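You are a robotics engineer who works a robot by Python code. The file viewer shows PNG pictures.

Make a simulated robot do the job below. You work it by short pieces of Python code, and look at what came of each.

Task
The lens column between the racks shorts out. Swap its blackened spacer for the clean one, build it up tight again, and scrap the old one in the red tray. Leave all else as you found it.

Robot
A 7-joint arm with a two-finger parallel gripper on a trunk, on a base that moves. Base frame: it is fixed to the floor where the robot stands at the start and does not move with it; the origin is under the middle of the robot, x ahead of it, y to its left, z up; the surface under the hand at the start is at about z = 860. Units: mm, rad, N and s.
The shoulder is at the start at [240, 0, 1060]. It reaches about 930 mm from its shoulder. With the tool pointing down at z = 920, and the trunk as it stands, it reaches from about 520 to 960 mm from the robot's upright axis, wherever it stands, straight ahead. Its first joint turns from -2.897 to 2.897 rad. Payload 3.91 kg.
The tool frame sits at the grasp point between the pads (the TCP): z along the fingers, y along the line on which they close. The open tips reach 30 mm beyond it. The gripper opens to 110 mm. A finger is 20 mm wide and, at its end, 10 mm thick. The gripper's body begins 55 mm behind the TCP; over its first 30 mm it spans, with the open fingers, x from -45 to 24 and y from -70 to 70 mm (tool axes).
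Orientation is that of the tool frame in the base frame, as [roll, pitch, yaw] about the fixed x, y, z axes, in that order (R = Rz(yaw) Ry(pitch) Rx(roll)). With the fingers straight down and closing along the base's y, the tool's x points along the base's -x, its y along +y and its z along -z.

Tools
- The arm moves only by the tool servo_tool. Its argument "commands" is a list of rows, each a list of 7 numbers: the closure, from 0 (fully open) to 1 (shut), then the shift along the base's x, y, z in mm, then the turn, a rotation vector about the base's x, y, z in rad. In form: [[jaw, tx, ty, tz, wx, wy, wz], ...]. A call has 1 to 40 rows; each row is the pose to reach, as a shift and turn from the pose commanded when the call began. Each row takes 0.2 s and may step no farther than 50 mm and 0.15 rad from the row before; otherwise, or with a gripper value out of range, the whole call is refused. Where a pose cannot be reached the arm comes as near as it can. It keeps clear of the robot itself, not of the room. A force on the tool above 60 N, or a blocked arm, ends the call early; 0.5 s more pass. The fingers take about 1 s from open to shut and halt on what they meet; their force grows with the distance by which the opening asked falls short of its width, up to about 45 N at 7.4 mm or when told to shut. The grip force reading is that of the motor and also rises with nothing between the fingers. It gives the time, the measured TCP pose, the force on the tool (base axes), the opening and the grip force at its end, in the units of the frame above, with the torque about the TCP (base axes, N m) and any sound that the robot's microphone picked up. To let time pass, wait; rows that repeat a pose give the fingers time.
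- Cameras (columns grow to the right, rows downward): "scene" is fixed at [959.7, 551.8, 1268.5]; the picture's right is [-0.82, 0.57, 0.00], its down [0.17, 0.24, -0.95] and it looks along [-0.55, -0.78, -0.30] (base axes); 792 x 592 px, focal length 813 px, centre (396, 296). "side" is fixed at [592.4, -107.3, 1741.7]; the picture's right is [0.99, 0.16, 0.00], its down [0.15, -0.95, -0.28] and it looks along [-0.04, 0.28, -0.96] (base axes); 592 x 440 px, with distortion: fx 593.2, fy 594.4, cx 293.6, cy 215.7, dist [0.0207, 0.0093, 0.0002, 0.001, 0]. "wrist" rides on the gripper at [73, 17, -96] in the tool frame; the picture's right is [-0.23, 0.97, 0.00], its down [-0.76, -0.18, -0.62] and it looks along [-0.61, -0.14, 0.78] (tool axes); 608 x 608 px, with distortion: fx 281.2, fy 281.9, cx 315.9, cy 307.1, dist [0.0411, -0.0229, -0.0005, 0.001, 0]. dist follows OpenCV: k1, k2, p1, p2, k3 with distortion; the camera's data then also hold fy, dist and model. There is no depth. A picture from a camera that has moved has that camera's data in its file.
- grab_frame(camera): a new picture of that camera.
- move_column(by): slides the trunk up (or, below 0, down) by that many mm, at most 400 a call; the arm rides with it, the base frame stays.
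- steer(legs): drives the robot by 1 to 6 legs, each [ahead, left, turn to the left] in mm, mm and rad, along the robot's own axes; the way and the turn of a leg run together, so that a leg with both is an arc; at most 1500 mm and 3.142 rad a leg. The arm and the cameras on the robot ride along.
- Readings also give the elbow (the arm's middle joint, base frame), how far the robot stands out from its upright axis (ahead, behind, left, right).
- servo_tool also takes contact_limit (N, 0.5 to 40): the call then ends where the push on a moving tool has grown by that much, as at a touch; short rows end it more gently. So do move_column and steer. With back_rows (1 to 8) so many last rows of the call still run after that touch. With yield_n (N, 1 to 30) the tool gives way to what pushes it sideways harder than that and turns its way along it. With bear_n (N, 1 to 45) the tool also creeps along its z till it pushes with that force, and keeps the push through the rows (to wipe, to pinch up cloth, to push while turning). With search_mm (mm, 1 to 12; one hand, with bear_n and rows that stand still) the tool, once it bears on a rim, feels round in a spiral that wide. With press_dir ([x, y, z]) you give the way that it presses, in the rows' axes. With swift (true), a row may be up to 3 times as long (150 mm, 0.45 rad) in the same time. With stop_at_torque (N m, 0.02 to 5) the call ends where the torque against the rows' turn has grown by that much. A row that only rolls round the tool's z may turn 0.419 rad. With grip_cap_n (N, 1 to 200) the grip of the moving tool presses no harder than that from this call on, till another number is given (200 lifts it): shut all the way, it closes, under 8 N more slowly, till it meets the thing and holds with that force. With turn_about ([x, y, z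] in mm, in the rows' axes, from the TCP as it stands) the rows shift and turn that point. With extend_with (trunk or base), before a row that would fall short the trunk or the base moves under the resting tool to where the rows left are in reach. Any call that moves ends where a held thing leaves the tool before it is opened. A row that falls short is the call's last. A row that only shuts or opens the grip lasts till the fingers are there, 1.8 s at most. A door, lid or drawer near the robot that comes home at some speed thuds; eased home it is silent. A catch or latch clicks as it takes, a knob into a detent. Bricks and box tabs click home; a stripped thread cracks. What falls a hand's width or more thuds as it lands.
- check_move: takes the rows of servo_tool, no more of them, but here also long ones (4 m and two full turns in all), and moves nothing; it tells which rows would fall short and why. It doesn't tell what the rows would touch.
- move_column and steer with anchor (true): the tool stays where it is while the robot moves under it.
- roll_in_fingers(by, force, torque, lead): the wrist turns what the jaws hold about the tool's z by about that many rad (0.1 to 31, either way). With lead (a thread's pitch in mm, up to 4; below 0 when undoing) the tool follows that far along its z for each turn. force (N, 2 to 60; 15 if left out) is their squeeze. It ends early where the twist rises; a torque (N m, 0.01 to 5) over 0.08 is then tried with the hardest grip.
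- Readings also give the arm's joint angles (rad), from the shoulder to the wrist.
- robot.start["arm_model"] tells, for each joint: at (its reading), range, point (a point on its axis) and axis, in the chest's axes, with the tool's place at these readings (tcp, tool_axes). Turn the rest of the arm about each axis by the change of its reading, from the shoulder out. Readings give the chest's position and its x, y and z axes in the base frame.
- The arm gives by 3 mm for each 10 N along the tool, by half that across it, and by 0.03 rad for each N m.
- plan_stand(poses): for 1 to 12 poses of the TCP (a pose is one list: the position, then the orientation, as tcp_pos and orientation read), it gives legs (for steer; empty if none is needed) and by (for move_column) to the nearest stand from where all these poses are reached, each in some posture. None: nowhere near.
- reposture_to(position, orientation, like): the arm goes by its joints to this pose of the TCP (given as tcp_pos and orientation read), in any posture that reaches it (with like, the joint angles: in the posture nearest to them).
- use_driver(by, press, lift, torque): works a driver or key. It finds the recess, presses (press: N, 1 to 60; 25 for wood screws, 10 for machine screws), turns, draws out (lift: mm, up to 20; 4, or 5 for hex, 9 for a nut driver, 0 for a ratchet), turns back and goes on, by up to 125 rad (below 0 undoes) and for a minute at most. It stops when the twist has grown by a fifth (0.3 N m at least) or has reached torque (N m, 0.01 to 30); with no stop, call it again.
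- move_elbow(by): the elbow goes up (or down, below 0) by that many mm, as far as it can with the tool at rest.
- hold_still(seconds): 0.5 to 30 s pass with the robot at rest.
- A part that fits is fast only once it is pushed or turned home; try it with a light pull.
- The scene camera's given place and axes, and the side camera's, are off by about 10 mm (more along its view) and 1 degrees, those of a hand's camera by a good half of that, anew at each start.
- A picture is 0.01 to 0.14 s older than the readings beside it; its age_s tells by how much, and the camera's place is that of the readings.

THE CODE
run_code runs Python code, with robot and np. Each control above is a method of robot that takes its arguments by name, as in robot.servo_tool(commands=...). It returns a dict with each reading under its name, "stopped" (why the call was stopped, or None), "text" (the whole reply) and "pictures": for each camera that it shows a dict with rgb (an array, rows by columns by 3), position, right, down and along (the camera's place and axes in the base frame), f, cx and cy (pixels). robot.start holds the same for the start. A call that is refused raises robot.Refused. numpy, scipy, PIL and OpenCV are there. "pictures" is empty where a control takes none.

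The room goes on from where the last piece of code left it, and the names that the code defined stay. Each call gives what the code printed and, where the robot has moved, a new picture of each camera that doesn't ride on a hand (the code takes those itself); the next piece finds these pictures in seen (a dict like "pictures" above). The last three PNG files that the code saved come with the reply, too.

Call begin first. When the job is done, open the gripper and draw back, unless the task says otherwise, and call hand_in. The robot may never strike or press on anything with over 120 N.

Request:
begin()

```text
The code runs in /workdir/runs/start0.
clock: 0.0
tcp_pos: [539.0, -133.8, 1160.8]
orientation: [3.141, -0.001, 3.142]
contact_force: [-0.1, 0.2, 1.1]
ft_torque: [0.0, 0.0, 0.02]
opening: 110.3
gripper_force: 0.1
joint angles: [-0.696, 1.93, 0.897, 2.002, 0.915, 1.963, 1.573]
elbow: [511.1, 190.6, 1205.7]
trunk travel left (down, up): [-575.0, 107.0]
robot x, y, heading: [1.1, -0.9, -0.001]
stands out: [601.0, 340.0, 340.0, 340.0]
chest position: [141.1, -0.2, 1060.0]
chest axes: [[1.0, 0.0, 0.0], [0.0, 1.0, 0.0], [0.0, 0.0, 1.0]]
at 0 s; pictures: scene, side
```

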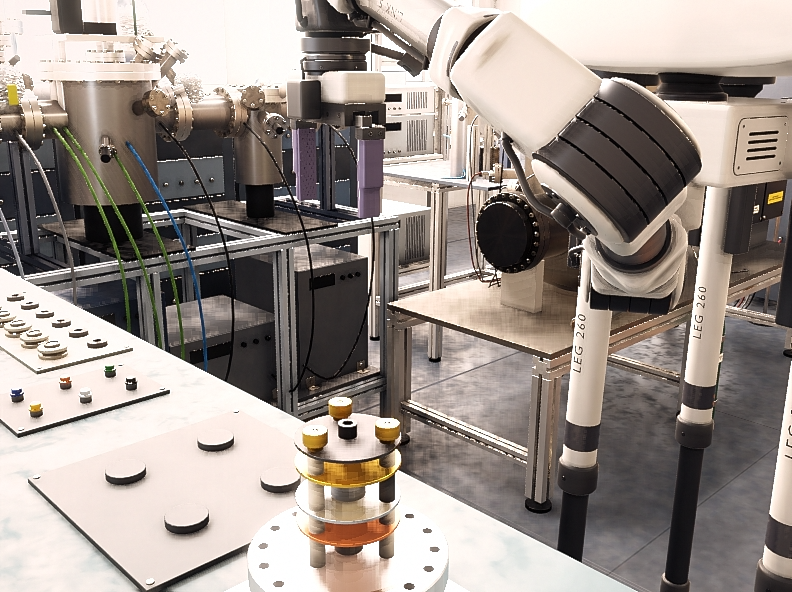

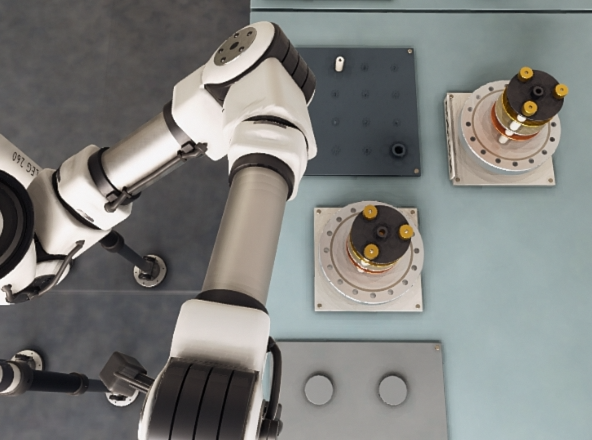

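```python
import pprint
s=robot.start
print({k:v for k,v in s.items() if k not in('pictures','text')})
for k,p in s['pictures'].items():
    print(k,{a:b for a,b in p.items() if a!='rgb'})
from PIL import Image
r=robot.grab_frame(camera='wrist')
print(r.keys()); print(r['text'])
p=r['pictures']['wrist']; print({a:b for a,b in p.items() if a!='rgb'})
Image.fromarray(p['rgb']).save('w.png')
Image.fromarray(s['pictures']['scene']['rgb']).resize((1584,1184),Image.LANCZOS).save('sc.png')
Image.fromarray(s['pictures']['side']['rgb']).resize((1184,880),Image.LANCZOS).save('si.png')
```

```text
{'stopped': None, 'clock': 0.0, 'tcp_pos': [539.0, -133.8, 1160.8], 'orientation': [3.141, -0.001, 3.142], 'contact_force': [-0.1, 0.2, 1.1], 'ft_torque': [0.0, 0.0, 0.02], 'opening': 110.3, 'gripper_force': 0.1, 'joint angles': [-0.696, 1.93, 0.897, 2.002, 0.915, 1.963, 1.573], 'elbow': [511.1, 190.6, 1205.7], 'trunk travel left (down, up)': [-575.0, 107.0], 'robot x, y, heading': [1.1, -0.9, -0.001], 'stands out': [601.0, 340.0, 340.0, 340.0], 'chest position': [141.1, -0.2, 1060.0], 'chest axes': [[1.0, 0.0, 0.0], [0.0, 1.0, 0.0], [0.0, 0.0, 1.0]], 'arm_model': {'at': [-0.69639, 1.93016, 0.8971, 2.00242, 0.91455, 1.96367, 1.57307], 'range': [[-2.86234, 2.86234], [-1.15192, 2.16421], [-2.56563, 2.56563], [0.03491, 2.56563], [-2.86234, 2.86234], [-2.00713, 2.00713], [-3.00197, 3.00197]], 'point': [[100.0, 0.0, 100.0], [100.0, 0.0, 0.0], [177.6, 64.9, 38.0], [370.3, 190.1, 147.2], [398.4, 92.0, 211.3], [398.9, -134.1, 305.1], [399.0, -134.2, 235.1]], 'axis': [[0.0, 0.0, -1.0], [0.6415, -0.7672, 0.0], [0.7182, 0.6005, 0.3517], [0.611, -0.3023, -0.7316], [0.002, -0.9236, 0.3833], [1.0, 0.0023, 0.0003], [0.0003, -0.0005, -1.0]], 'slides': [False, False, False, False, False, False, False], 'tcp':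 [399.0, -134.2, 100.1], 'tool_axes': [[-1.0, 0.0001, -0.0003], [0.0001, 1.0, -0.0005], [0.0003, -0.0005, -1.0]]}}
scene {'position': array([ 959.7,  551.8, 1268.5]), 'right': array([-0.8203,  0.5719,  0.    ]), 'down': array([ 0.1704,  0.2444, -0.9546]), 'along': array([-0.5459, -0.7831, -0.2979]), 'f': 813.3, 'cx': 396.0, 'cy': 296.0, 'age_s': 0.092}
wrist {'position': array([ 465.7, -118.9, 1255.9]), 'right': array([ 0.2274,  0.9738, -0.0012]), 'down': array([ 0.7616, -0.177 ,  0.6233]), 'along': array([ 0.6068, -0.1426, -0.782 ]), 'f': 281.2, 'cx': 315.9, 'cy': 307.1, 'fy': 281.9, 'dist': array([ 0.0411, -0.0229, -0.0005,  0.001 ,  0.    ]), 'model': 'radial', 'age_s': 0.025}
side {'position': array([ 592.4, -107.3, 1741.7]), 'right': array([0.9876, 0.1568, 0.    ]), 'down': array([ 0.1505, -0.9478, -0.2809]), 'along': array([-0.0441,  0.2775, -0.9597]), 'f': 593.2, 'cx': 293.6, 'cy': 215.7, 'fy': 594.4, 'dist': array([0.0207, 0.0093, 0.0002, 0.001 , 0.    ]), 'model': 'radial', 'age_s': 0.093}
dict_keys(['stopped', 'text', 'taken', 'pictures'])
taken
{'position': array([ 465.7, -118.9, 1255.9]), 'right': array([ 0.2274,  0.9738, -0.0012]), 'down': array([ 0.7616, -0.177 ,  0.6233]), 'along': array([ 0.6068, -0.1426, -0.782 ]), 'f': 281.2, 'cx': 315.9, 'cy': 307.1, 'fy': 281.9, 'dist': array([ 0.0411, -0.0229, -0.0005,  0.001 ,  0.    ]), 'model': 'radial', 'age_s': 0.025}
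at 0 s; pictures: w.png, sc.png, si.png
```

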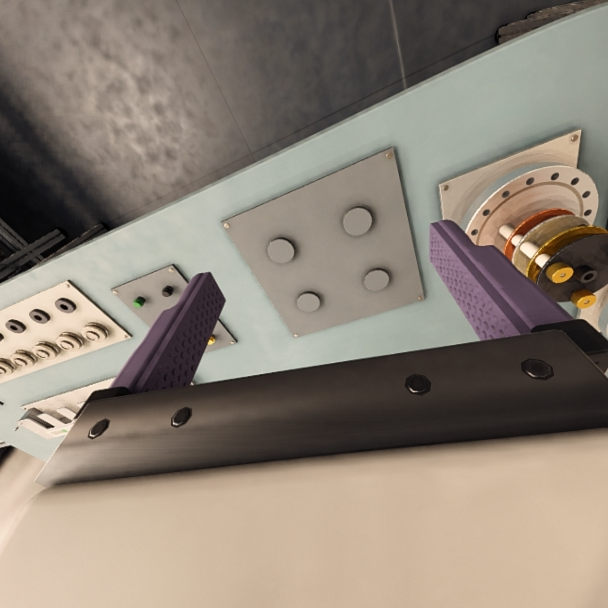

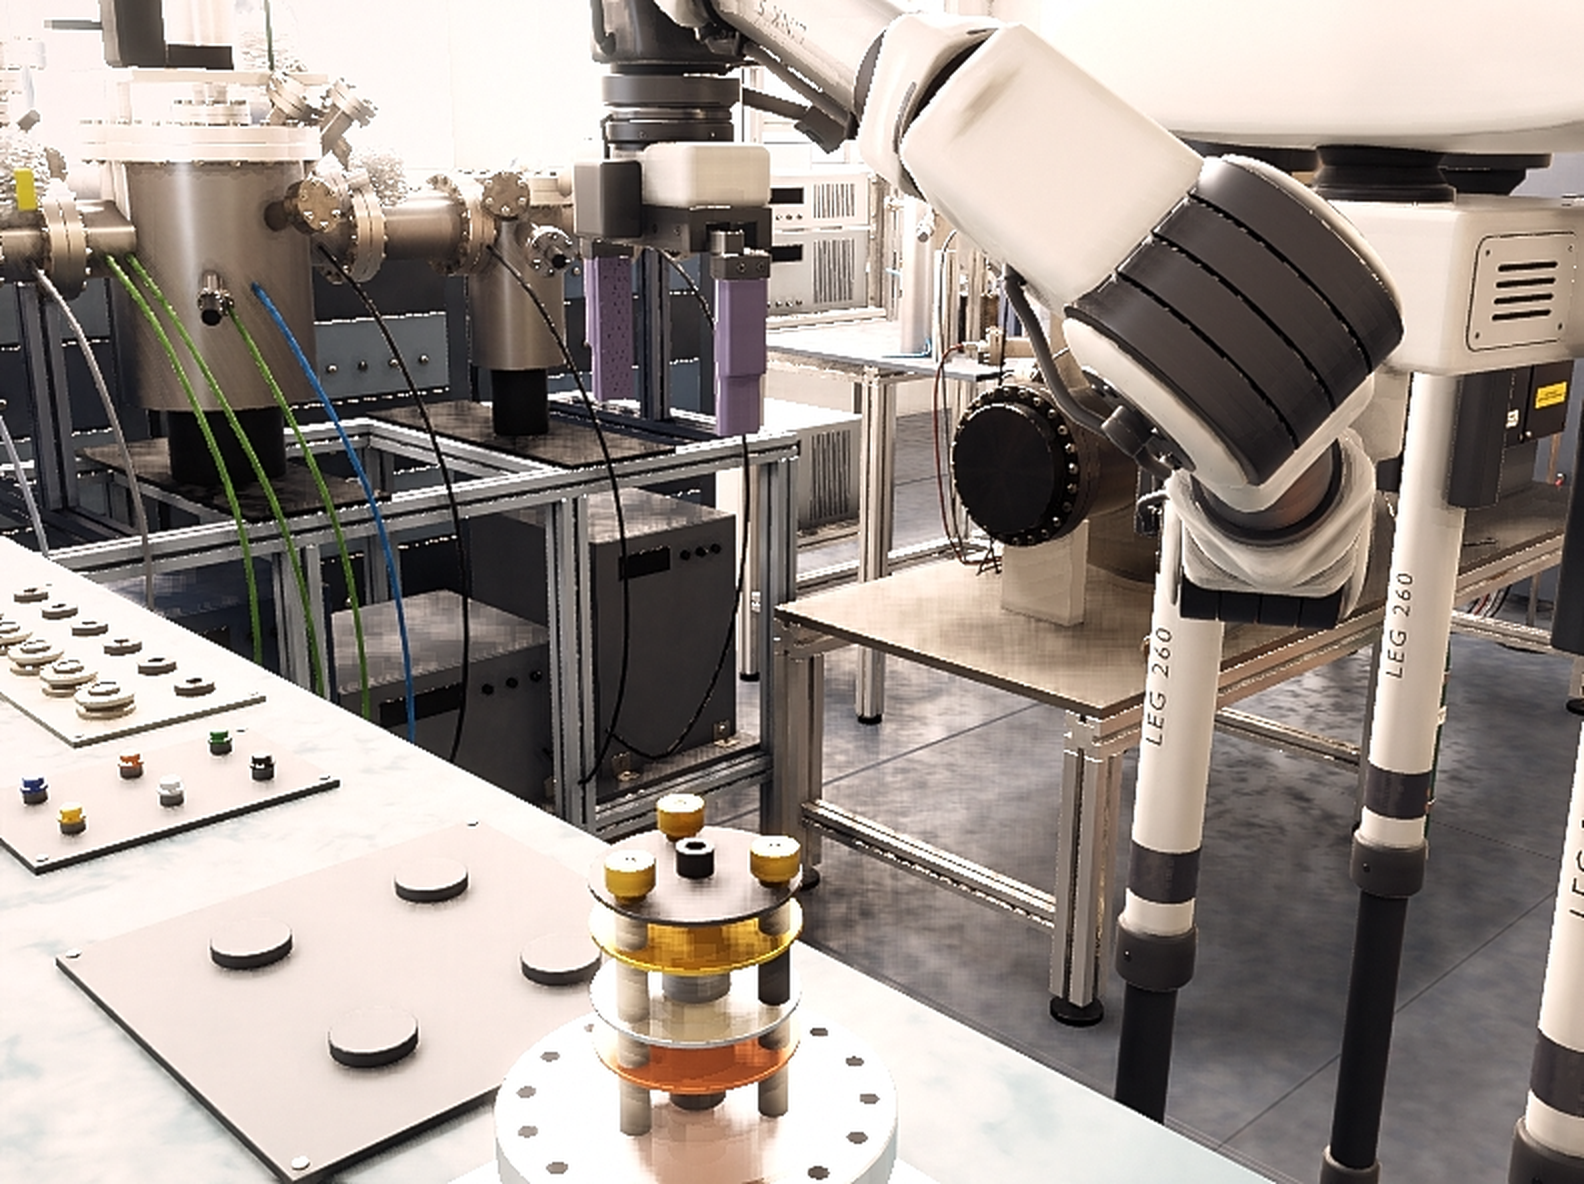

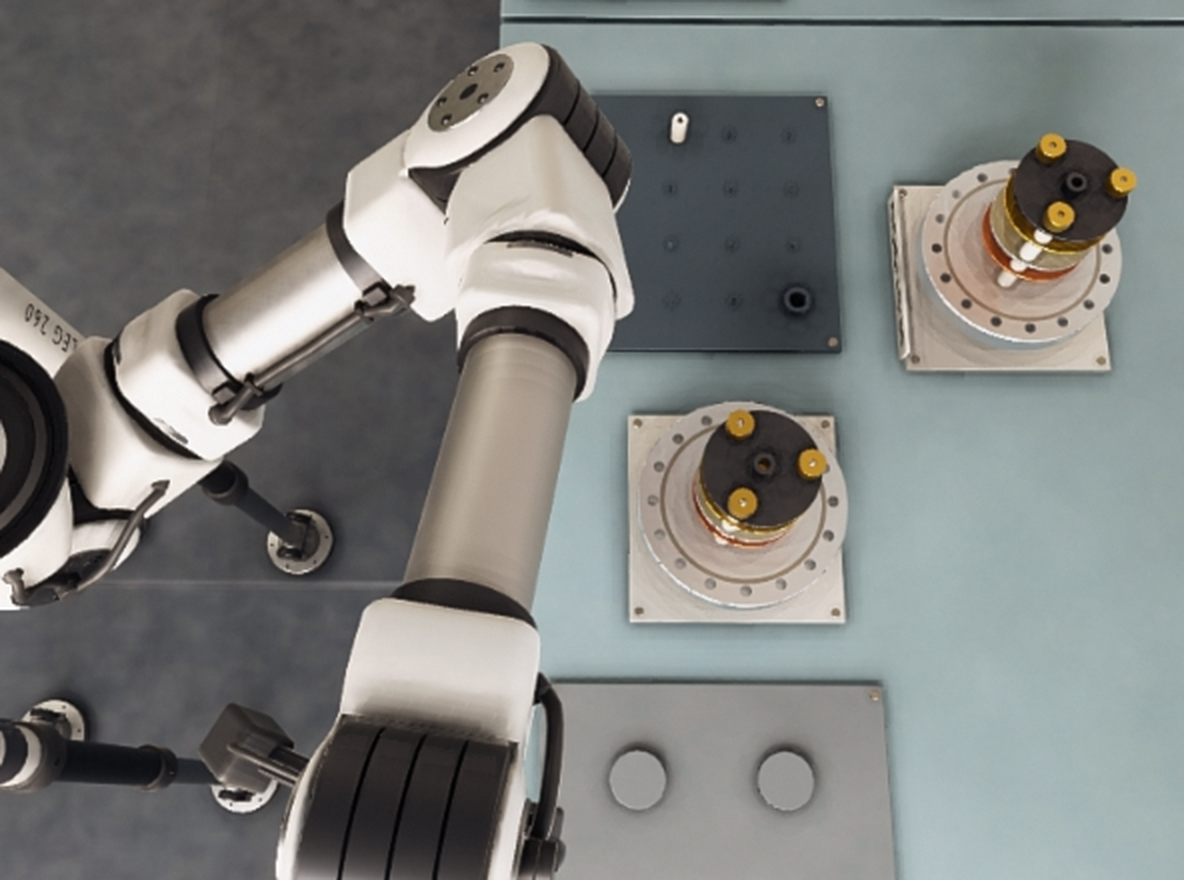

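```python
import cv2, time
from scipy.spatial.transform import Rotation as Rot
np.set_printoptions(precision=2,suppress=True)
def Kof(p): return np.array([[p['f'],0,p['cx']],[0,p.get('fy',p['f']),p['cy']],[0,0,1.]])
def Rof(p): return np.array([p['right'],p['down'],p['along']]).T
def ray(p,u,v):
    d=np.array(p.get('dist',np.zeros(5)),float)
    x=cv2.undistortPoints(np.array([[[u,v]]],float),Kof(p),d)[0,0]
    w=Rof(p)@np.array([x[0],x[1],1.]); return np.array(p['position'],float),w/np.linalg.norm(w)
def atz(p,u,v,z):
    o,d=ray(p,u,v); return o+d*(z-o[2])/d[2]
def proj(p,X):
    X=np.atleast_2d(np.array(X,float)); Xc=(X-p['position'])@Rof(p)
    d=np.array(p.get('dist',np.zeros(5)),float)
    return cv2.projectPoints(Xc,np.zeros(3),np.zeros(3),Kof(p),d)[0][:,0]
def tri(obs):
    A=np.zeros((3,3));b=np.zeros(3);rs=[]
    for p,u,v in obs:
        o,d=ray(p,u,v);M=np.eye(3)-np.outer(d,d);A+=M;b+=M@o;rs.append((o,M))
    X=np.linalg.solve(A,b); return X,[round(float(np.linalg.norm(M@(X-o))),2) for o,M in rs]
sc=s['pictures']['scene'];si=s['pictures']['side'];w0=p
print(tri([(sc,340,402),(si,371,251)]))
print(tri([(sc,315,431),(si,406,232)]))
print(tri([(sc,388,424),(si,370,212)]))
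print(tri([(sc,347,423),(si,382,232)]))
print(tri([(sc,340,402),(w0,563,273)]))
print(tri([(sc,186,515),(si,393,390),(w0,377,280)]))
print(tri([(sc,280,476),(si,319,389),(w0,358,221)]))
for uv in [(339,70),(398,150),(526,73),(410,51),(417,171)]: print(uv,atz(si,*uv,870))
```

```text
(array([ 668.01,   70.63, 1010.06]), [6.34, 6.34])
(array([ 708.36,  102.55, 1010.57]), [5.61, 5.61])
(array([ 659.79,  121.42, 1010.2 ]), [5.62, 5.62])
(array([ 679.06,   98.31, 1006.95]), [6.21, 6.21])
(array([ 673.69,   80.93, 1013.63]), [6.82, 6.82])
(array([739.9 , -83.13, 858.77]), [7.84, 7.91, 4.47])
(array([ 635.09, -100.03,  856.02]), [9.05, 7.14, 4.34])
(339, 70) [586.99 402.91 870.  ]
(398, 150) [698.32 277.26 870.  ]
(526, 73) [889.85 444.39 870.  ]
(410, 51) [698.59 456.08 870.  ]
(417, 171) [731.43 246.77 870.  ]
at 0 s; pictures: none, as the robot has not moved
```

```python
last=dict(s)
def Rm(o): return Rot.from_euler('xyz',o).as_matrix()
def pose(): return np.array(last['tcp_pos'],float),Rm(last['orientation'])
def upd(r,quiet=False):
    global last
    if 'tcp_pos' in r: last=r
    if not quiet: show(r)
    return r
def show(r):
    print('pos',r['tcp_pos'],'ori',r['orientation'],'F',r['contact_force'],'T',r['ft_torque'],'open',r['opening'],'gf',r['gripper_force'],'stop',r['stopped'],'t',r['clock'], {k:v for k,v in r.items() if 'sound' in k or 'heard' in k})
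JAW=0.0
def Rdown(yaw=0.,tilt=0.):
    # yaw: extra turn about base z from the standard down pose
    return Rot.from_rotvec([0,0,yaw]).as_matrix()@Rot.from_rotvec([0,tilt,0]).as_matrix()@np.diag([-1.,1,-1])
def rows_for(dp,w,jaw,step=40,astep=0.12,hold=0):
    n=max(1,int(np.ceil(max(np.linalg.norm(dp)/step,np.linalg.norm(w)/astep)-1e-9)))
    rows=[[float(jaw)]+list(map(float,np.array(dp)*i/n))+list(map(float,np.array(w)*i/n)) for i in range(1,n+1)]
    return rows+[rows[-1]]*hold
def rel(dp,w=(0,0,0),jaw=None,step=40,astep=0.12,hold=0,quiet=False,**kw):
    global JAW
    if jaw is not None: JAW=jaw
    rows=rows_for(np.array(dp,float),np.array(w,float),JAW,step,astep,hold)
    assert len(rows)<=40,len(rows)
    return upd(robot.servo_tool(commands=rows,**kw),quiet)
def delta(pos,R):
    p0,R0=pose()
    return (np.array(pos,float)-p0 if pos is not None else np.zeros(3)),(Rot.from_matrix(R@R0.T).as_rotvec() if R is not None else np.zeros(3))
def go(pos=None,R=None,**kw):
    dp,w=delta(pos,R); return rel(dp,w,**kw)
def chk(pos=None,R=None):
    dp,w=delta(pos,R); print(robot.check_move(commands=rows_for(dp,w,JAW))['text'])
shots={}
def snap(name,cam='wrist',save=True,scale=1.5):
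    p=robot.grab_frame(camera=cam)['pictures'][cam]
    p['tcp'],p['Rt']=pose(); shots[name]=p
    if save: Image.fromarray(p['rgb']).resize((int(p['rgb'].shape[1]*scale),int(p['rgb'].shape[0]*scale)),Image.LANCZOS).save(name+'.png')
    return p
def crop(p,u,v,h=60,k=8,name='c.png',w=None):
    w=w or h
    u,v=int(round(u)),int(round(v))
    im=Image.fromarray(p['rgb']).crop((u-w,v-h,u+w,v+h)).resize((2*w*k,2*h*k),Image.BICUBIC)
    if name: im.save(name)
    return im
shots['w0']=w0; w0['tcp'],w0['Rt']=pose()
chk([560,100,1200],Rdown())
r=go([560,100,1200],Rdown()); print(r['text'])
snap('a1')
```

```text
every row is in reach
pos [560.3, 95.4, 1199.8] ori [-3.139, -0.003, 3.14] F [0.0, -0.6, 0.7] T [-0.01, 0.02, -0.02] open 110.3 gf 0.0 stop None t 1.7 {}
clock: 1.7
tcp_pos: [560.3, 95.4, 1199.8]
orientation: [-3.139, -0.003, 3.14]
contact_force: [0.0, -0.6, 0.7]
ft_torque: [-0.01, 0.02, -0.02]
opening: 110.3
gripper_force: 0.0
joint angles: [-1.379, 1.991, 0.867, 1.883, 0.881, 2.019, 2.316]
elbow: [327.9, 309.3, 1229.5]
out of reach, approached as far as the arm can: row 6 (row 6: the arm would meet the robot's body; short by 6.0 mm and 0.0 rad)
joints allow a turn about the tool's z of: [0.698, 0.0]
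trunk travel left (down, up): [-575.0, 107.0]
robot x, y, heading: [1.1, -0.9, -0.001]
stands out: [613.0, 340.0, 381.0, 340.0]
chest position: [141.4, -0.3, 1059.7]
chest axes: [[1.0, -0.0001, -0.0003], [0.0001, 1.0, 0.0001], [0.0003, -0.0001, 1.0]]
at 2 s; pictures: scene, side, a1.png
```

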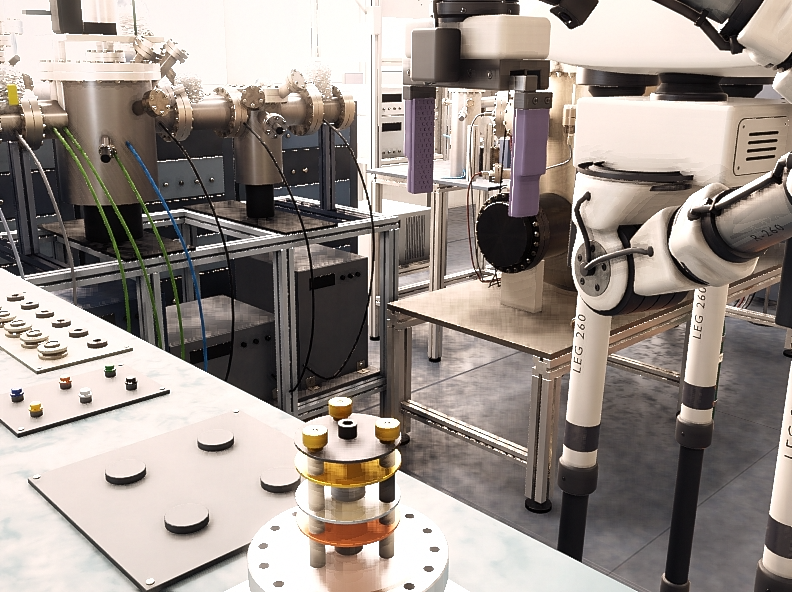

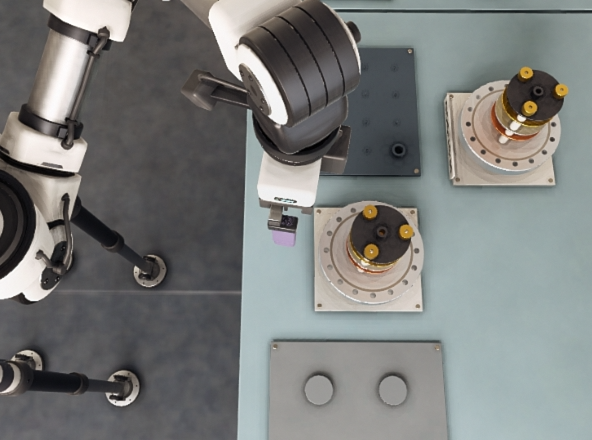

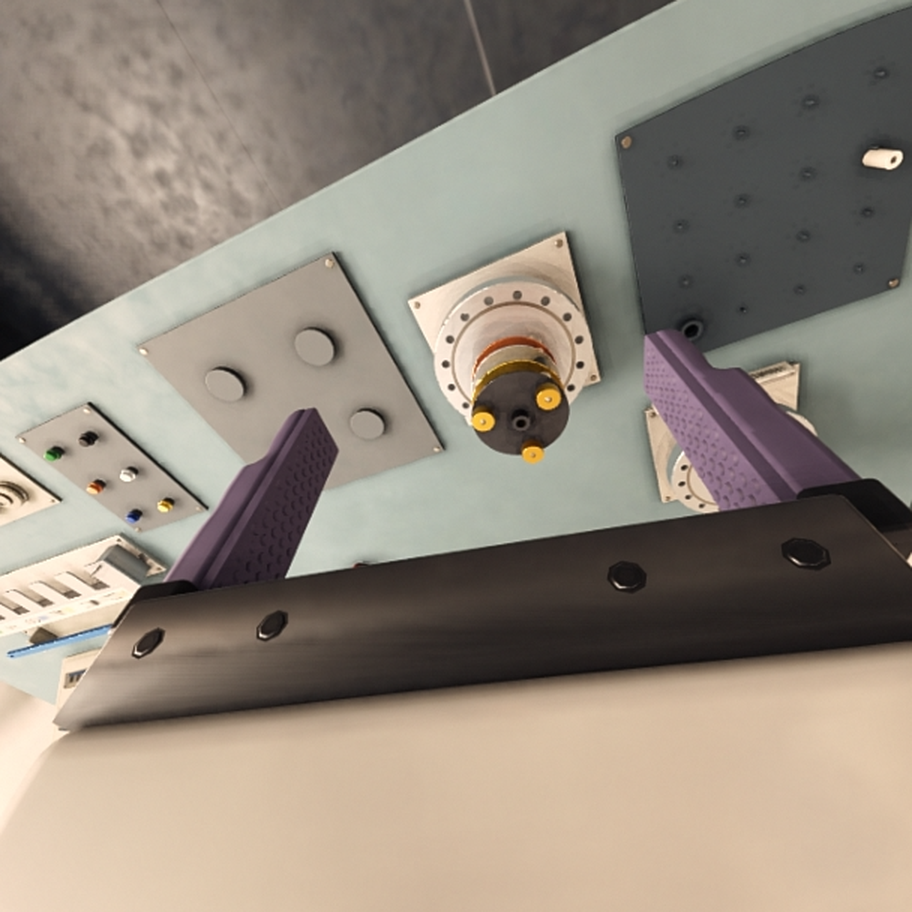

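```python
chk([760,-80,1180],Rdown())
r=go([760,-80,1180],Rdown()); print(r['text'])
snap('a2')
```

```text
every row is in reach
pos [759.6, -81.5, 1180.5] ori [3.136, 0.003, -3.141] F [-0.3, 0.3, -0.4] T [0.0, 0.01, 0.01] open 110.3 gf 0.0 stop None t 3.6 {}
clock: 3.6
tcp_pos: [759.6, -81.5, 1180.5]
orientation: [3.136, 0.003, -3.141]
contact_force: [-0.3, 0.3, -0.4]
ft_torque: [0.0, 0.01, 0.01]
opening: 110.3
gripper_force: 0.0
joint angles: [-0.602, 2.115, 1.354, 1.292, 1.084, 1.899, 2.311]
elbow: [512.0, 144.0, 1254.7]
joints allow a turn about the tool's z of: [0.698, -5.236]
trunk travel left (down, up): [-575.0, 107.0]
robot x, y, heading: [1.1, -0.9, -0.001]
stands out: [810.0, 340.0, 340.0, 340.0]
chest position: [140.3, 0.2, 1060.7]
chest axes: [[1.0, 0.0001, 0.0002], [-0.0001, 1.0, -0.0001], [-0.0002, 0.0001, 1.0]]
at 4 s; pictures: scene, side, a2.png
```

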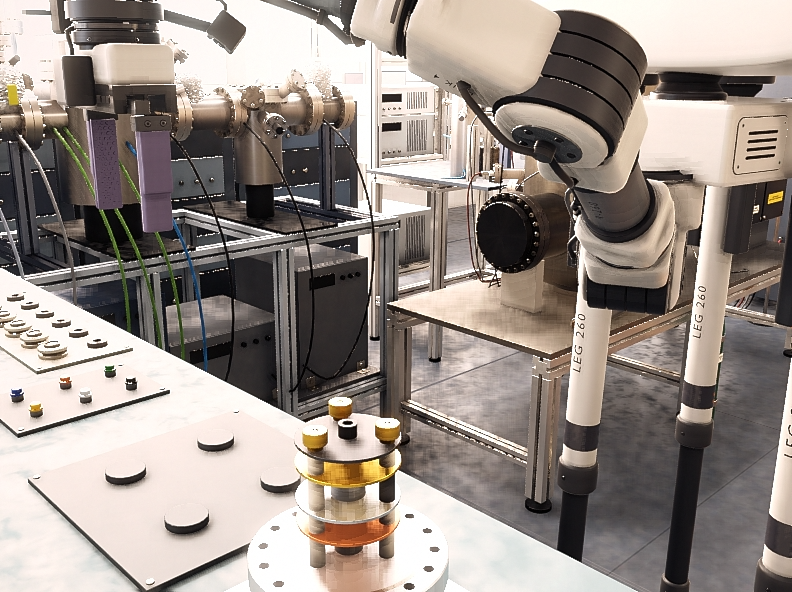

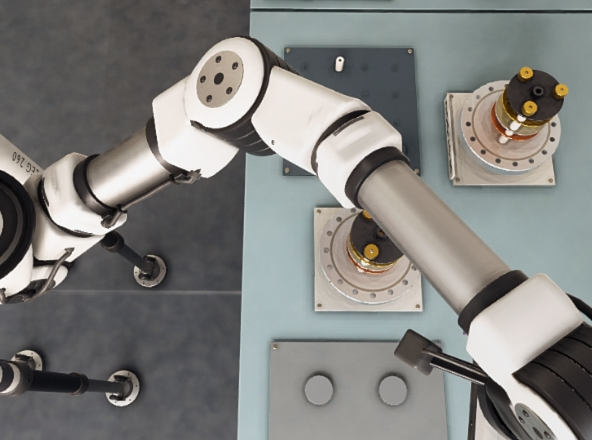

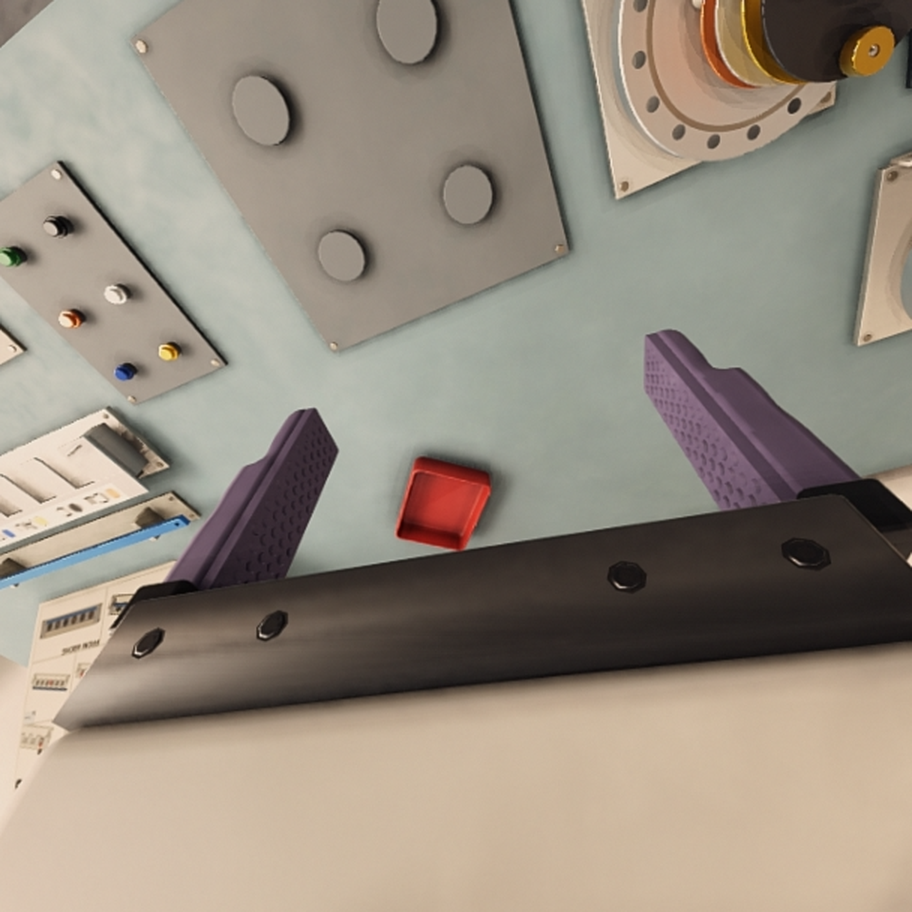

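```python
print('tray',atz(shots['a2'],443/1.5,505/1.5,870))
r=go([690,100,1110],Rdown()); print(r['joint angles'],r['elbow'])
snap('b1')
r=go([640,100,1085],Rdown()); print(r['joint angles'],r['elbow'])
snap('b2')
r=go([590,100,1070],Rdown()); print(r['joint angles'],r['elbow'])
snap('b3')
```

```text
tray [1065.83 -196.64  870.  ]
pos [691.1, 98.8, 1108.9] ori [-3.136, 0.006, 3.138] F [0.2, 0.3, 0.1] T [0.04, 0.03, -0.02] open 110.3 gf 0.1 stop None t 5.3 {}
[-1.168, 1.962, 1.232, 1.71, 1.121, 1.815, 2.473] [399.6, 288.4, 1209.6]
pos [639.3, 100.7, 1085.0] ori [3.14, 0.001, 3.141] F [0.2, -0.6, -0.6] T [0.0, 0.01, 0.0] open 110.3 gf 0.0 stop None t 6.1 {}
[-1.299, 1.92, 1.187, 1.92, 1.103, 1.787, 2.4] [360.1, 315.4, 1198.1]
pos [591.1, 100.3, 1068.4] ori [3.141, 0.001, -3.133] F [-0.4, 0.1, -0.3] T [0.01, -0.03, 0.02] open 110.3 gf 0.1 stop None t 7.1 {}
[-1.417, 1.894, 1.138, 2.087, 1.068, 1.765, 2.344] [325.2, 325.7, 1188.2]
at 7 s; pictures: scene, side, b1.png, b2.png, b3.png
```

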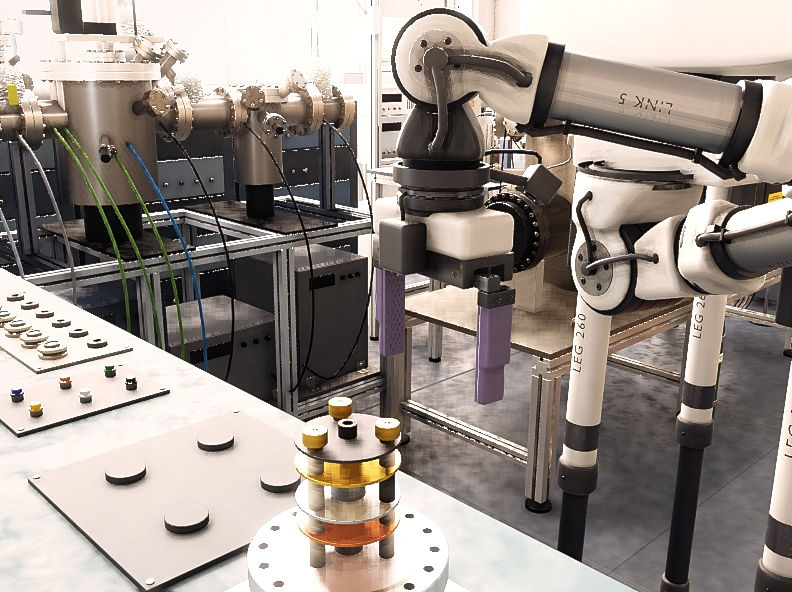

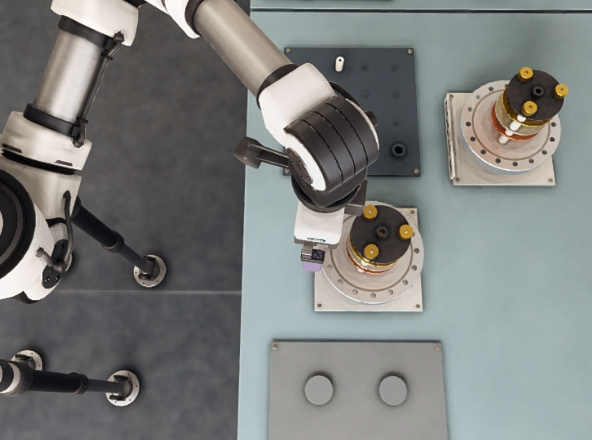

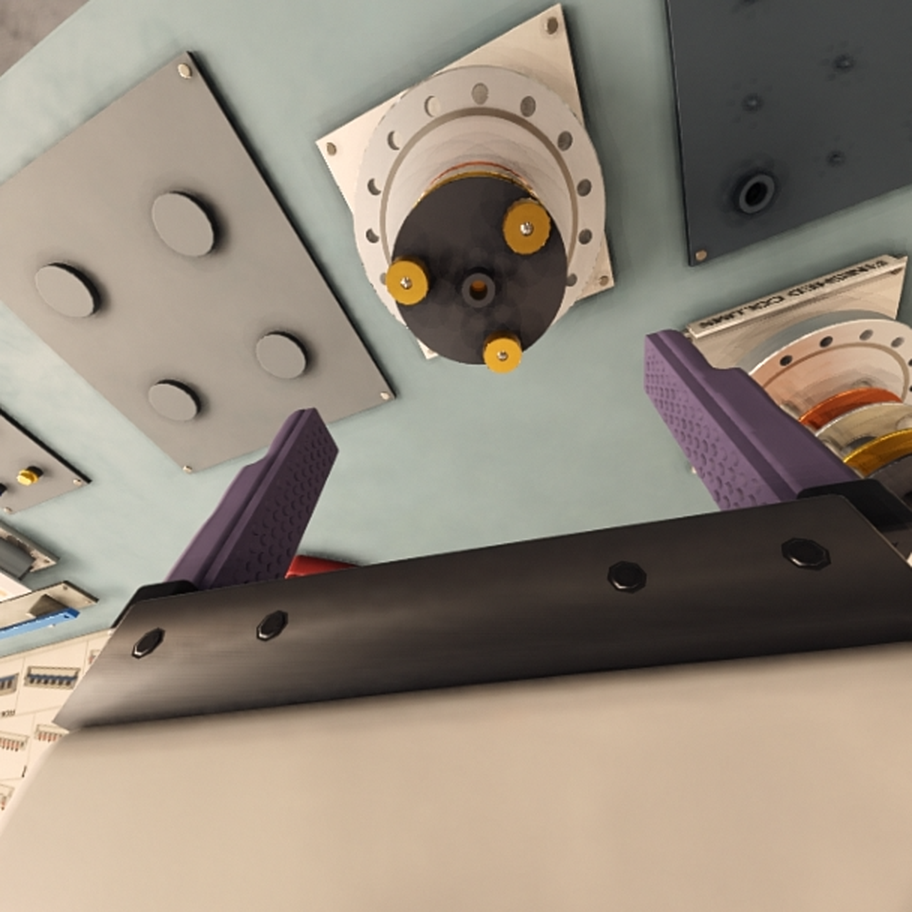

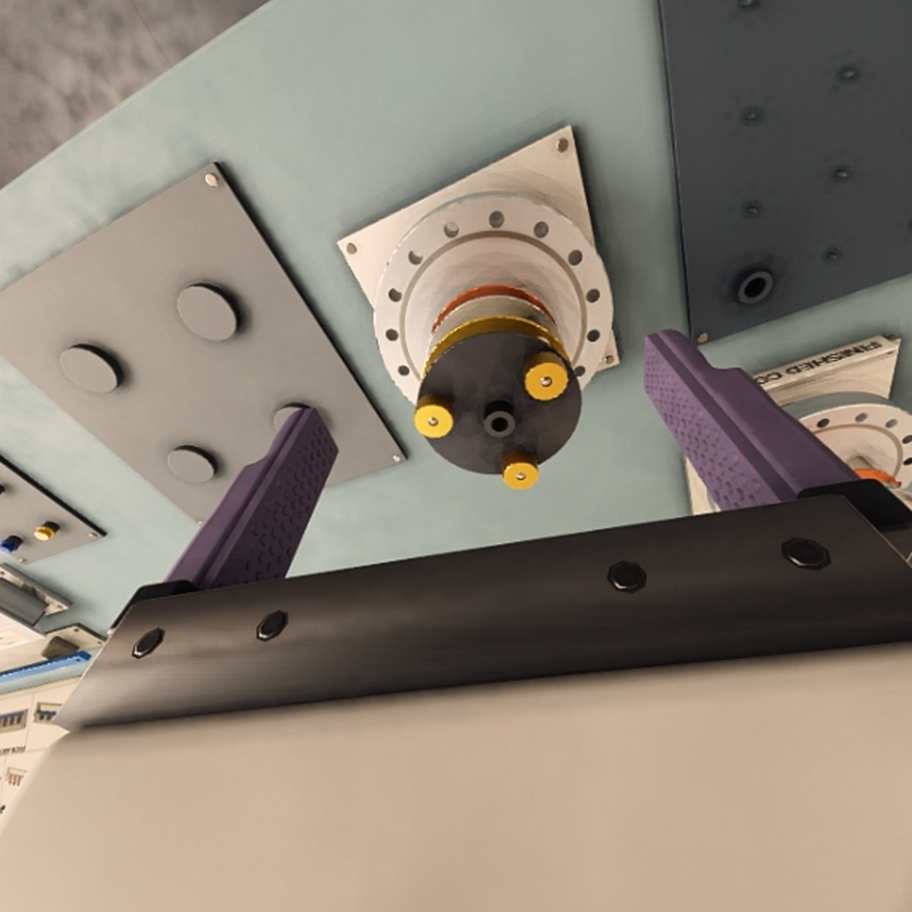

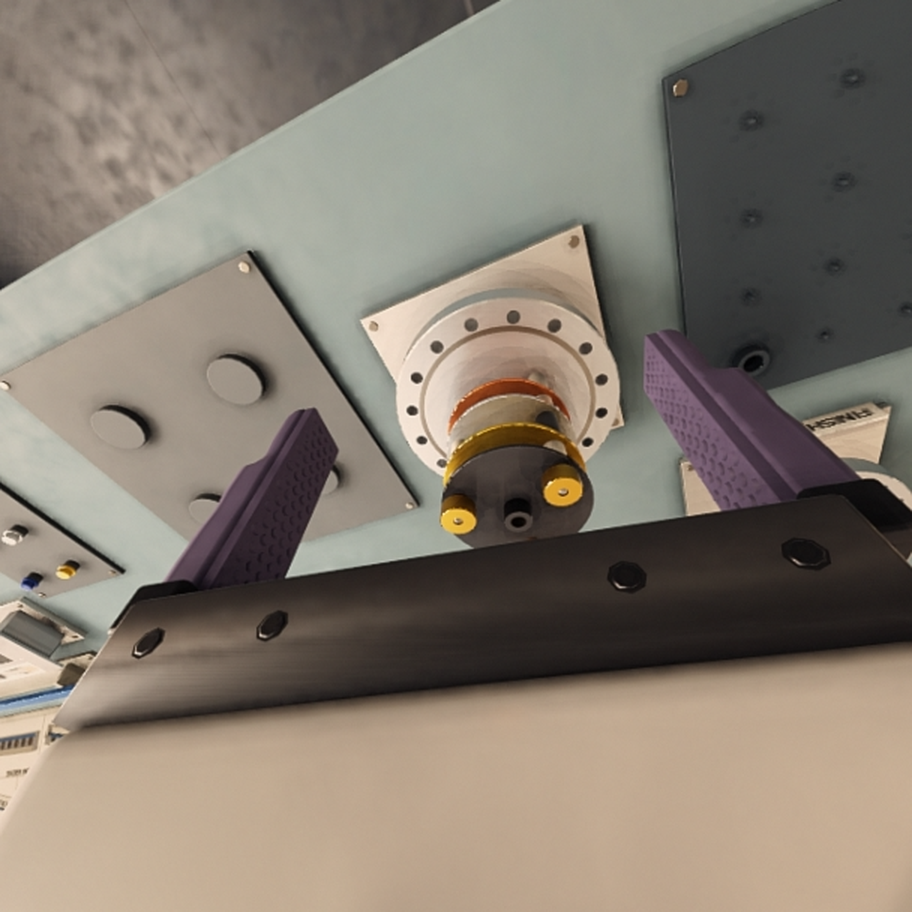

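```python
r=go([600,200,1100],Rdown()); print(r['joint angles'],r['elbow'])
r=go([600,330,1040],Rdown()); print(r['joint angles'],r['elbow'])
snap('c1')
r=go([580,370,970],Rdown()); print(r['joint angles'],r['elbow'])
snap('c2')
r=go([660,300,980],Rdown()); print(r['text'])
snap('c3')
```

```text
pos [598.2, 202.0, 1101.8] ori [-3.14, -0.004, 3.141] F [0.7, -0.5, 0.3] T [0.0, -0.01, -0.04] open 110.3 gf 0.0 stop None t 8.1 {}
[-1.517, 1.864, 1.11, 1.883, 1.126, 1.894, 2.632] [289.3, 341.6, 1178.2]
pos [599.0, 329.2, 1036.2] ori [3.141, -0.004, 3.141] F [0.4, -0.8, 0.3] T [0.01, -0.01, -0.02] open 110.3 gf 0.1 stop None t 9.4 {}
[-1.637, 1.787, 1.285, 1.735, 1.304, 1.813, 2.983] [250.3, 354.9, 1147.3]
pos [588.3, 353.9, 997.3] ori [3.141, -0.003, 3.141] F [0.1, -0.5, -0.3] T [0.01, 0.02, -0.04] open 110.3 gf 0.0 stop None t 10.4 {}
[-1.604, 1.529, 1.138, 1.738, 1.539, 2.004, 3.011] [259.9, 360.6, 1050.5]
pos [658.9, 298.1, 980.2] ori [-3.14, -0.003, 3.141] F [-0.1, -0.1, 0.2] T [0.04, -0.01, 0.01] open 110.3 gf 0.1 stop None t 11.4 {}
clock: 11.4
tcp_pos: [658.9, 298.1, 980.2]
orientation: [-3.14, -0.003, 3.141]
contact_force: [-0.1, -0.1, 0.2]
ft_torque: [0.04, -0.01, 0.01]
opening: 110.3
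gripper_force: 0.1
joint angles: [-1.477, 1.738, 1.377, 1.682, 1.377, 1.744, 2.902]
elbow: [308.6, 349.3, 1117.8]
joints allow a turn about the tool's z of: [0.0, -3.142]
trunk travel left (down, up): [-567.0, 116.0]
robot x, y, heading: [1.1, -0.9, -0.001]
stands out: [704.0, 340.0, 412.0, 340.0]
chest position: [139.9, 0.5, 1050.4]
chest axes: [[1.0, 0.0001, 0.0], [-0.0001, 1.0, -0.0001], [0.0, 0.0001, 1.0]]
at 11 s; pictures: scene, side, c1.png, c2.png, c3.png
```

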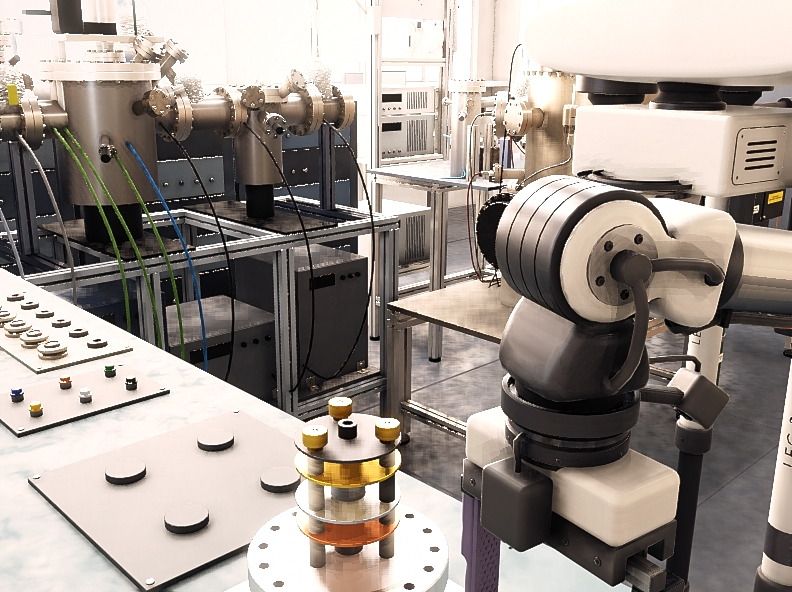

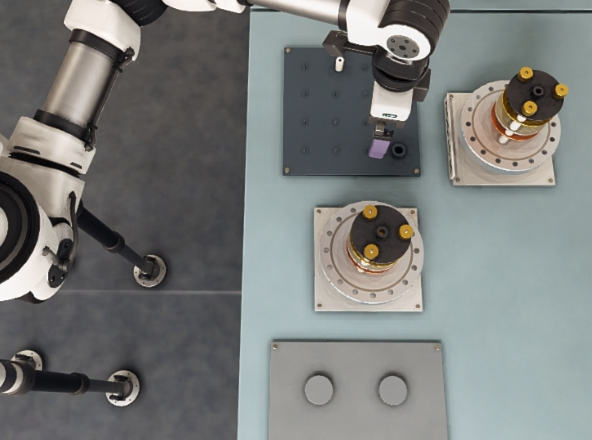

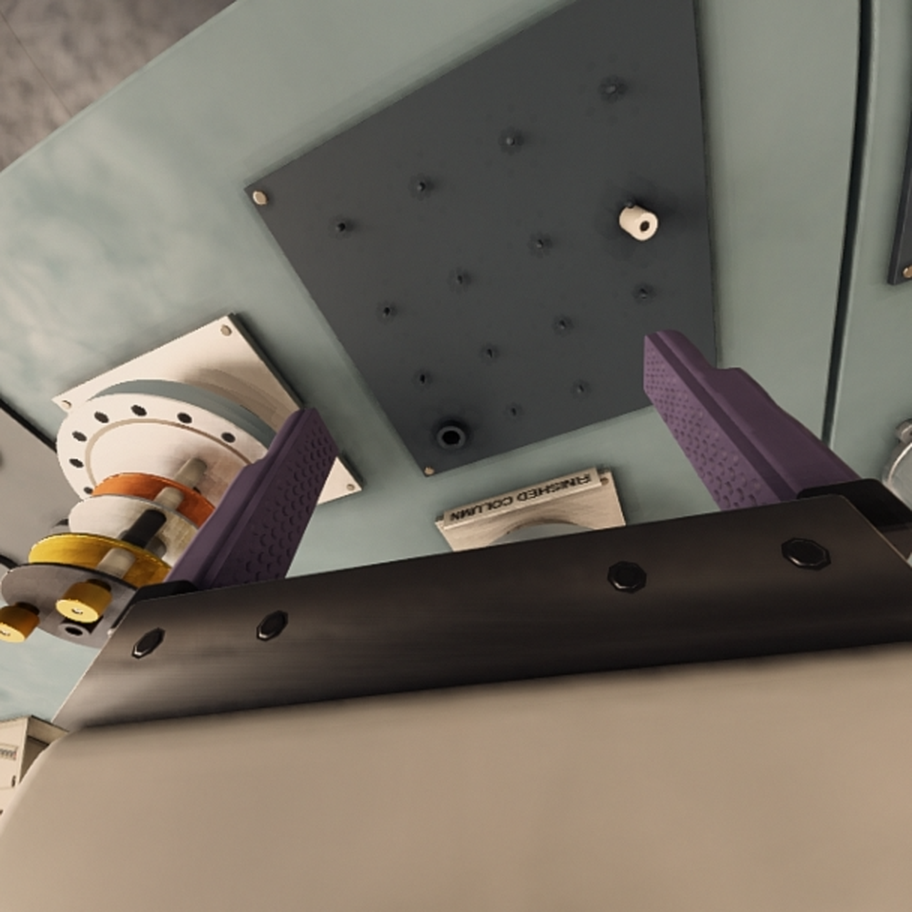

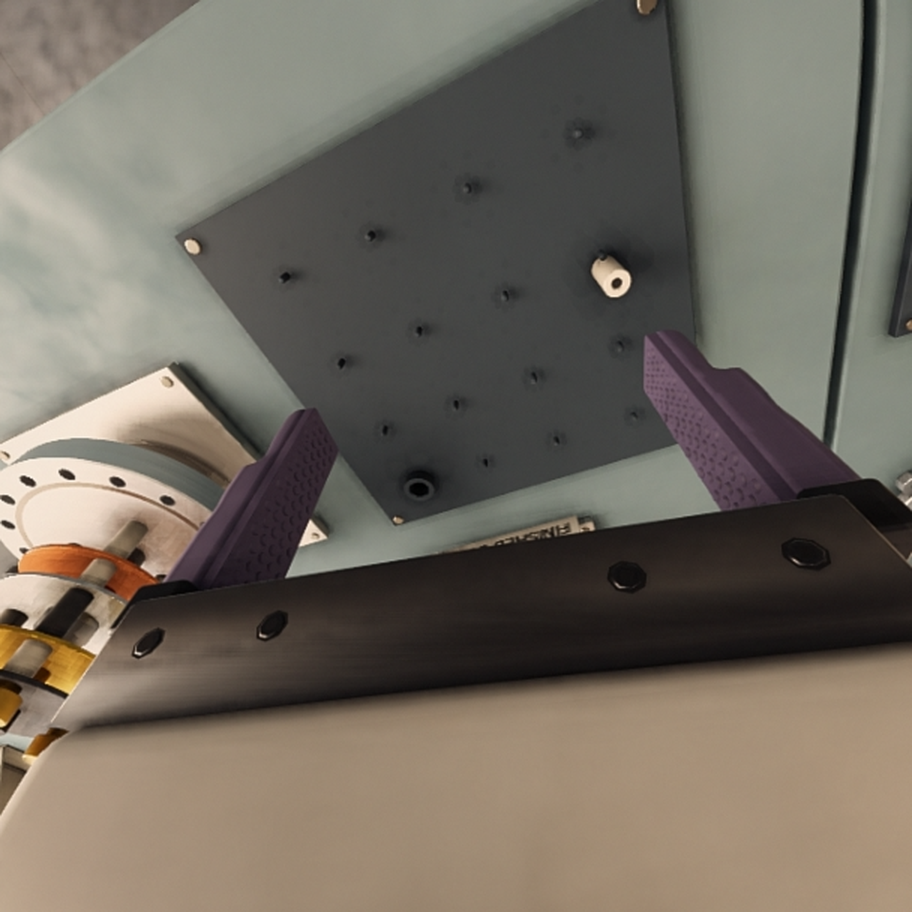

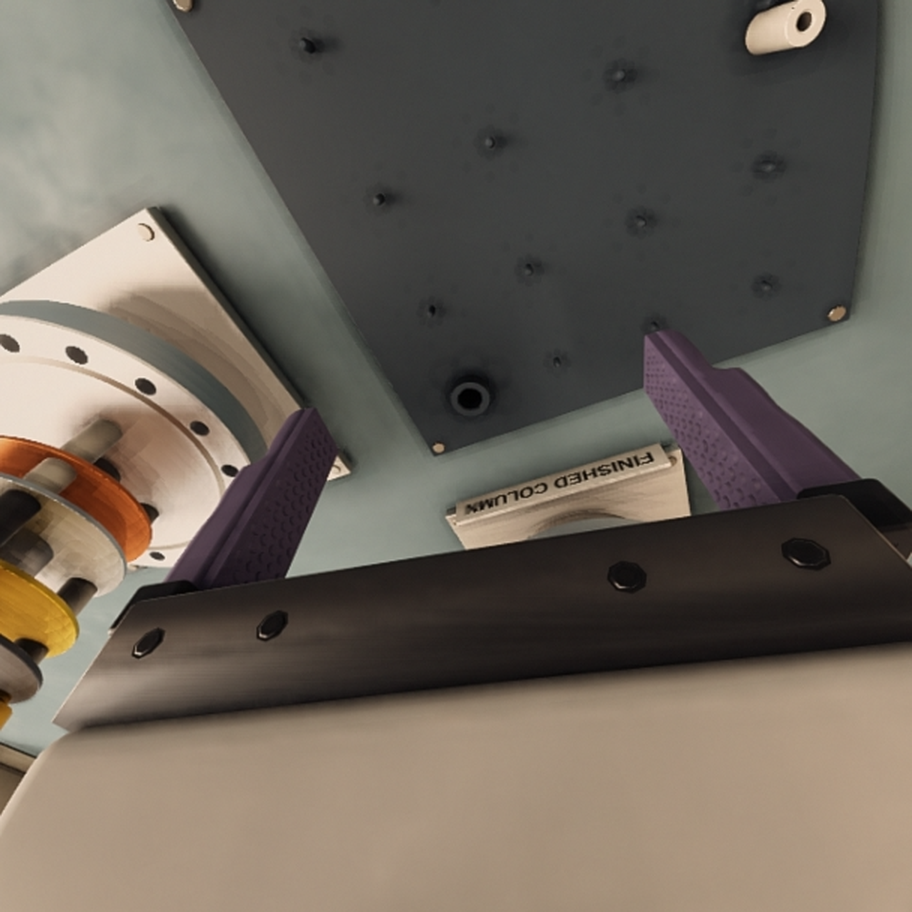

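```python
r=go([660,300,1090],Rdown(0.3),quiet=True)
r=go([680,100,1085],Rdown(0.8)); print(r['joint angles'],r['elbow'])
snap('d1',save=False)
r=go([680,100,1075],Rdown(np.pi/2)); print(r['joint angles'],r['elbow'])
snap('d2')
r=go([680,100,1075],Rdown(np.pi)); print(r['joint angles'],r['elbow'])
snap('d3')
r=go([680,100,1075],Rdown(1.5*np.pi)); print(r['joint angles'],r['elbow'])
snap('d4')
```

```text
pos [680.1, 100.9, 1084.9] ori [3.139, -0.003, -2.34] F [0.0, 0.1, 0.4] T [-0.02, 0.03, -0.01] open 110.3 gf 0.1 stop None t 14.3 {}
[-1.211, 1.993, 1.281, 1.766, 1.089, 1.749, 1.679] [386.5, 292.7, 1211.9]
pos [682.7, 98.1, 1073.7] ori [-3.139, -0.003, -1.568] F [0.3, 0.0, 0.6] T [-0.01, 0.02, -0.01] open 110.3 gf 0.1 stop None t 16.2 {}
[-1.213, 1.986, 1.29, 1.784, 1.1, 1.731, 0.901] [384.0, 294.0, 1206.6]
pos [678.4, 101.1, 1075.4] ori [-3.14, 0.002, -0.003] F [-1.0, 0.8, 0.2] T [-0.01, -0.03, 0.0] open 110.3 gf 0.2 stop None t 19.4 {}
[-1.223, 1.99, 1.292, 1.791, 1.096, 1.731, -0.661] [383.7, 292.9, 1206.5]
pos [681.6, 99.5, 1075.2] ori [-3.14, 0.004, 1.57] F [0.1, -0.7, 0.4] T [0.02, -0.01, 0.0] open 110.3 gf 0.1 stop None t 22.6 {}
[-1.223, 2.002, 1.3, 1.785, 1.084, 1.717, -2.229] [380.4, 292.3, 1210.6]
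at 23 s; pictures: scene, side, d2.png, d3.png, d4.png
```

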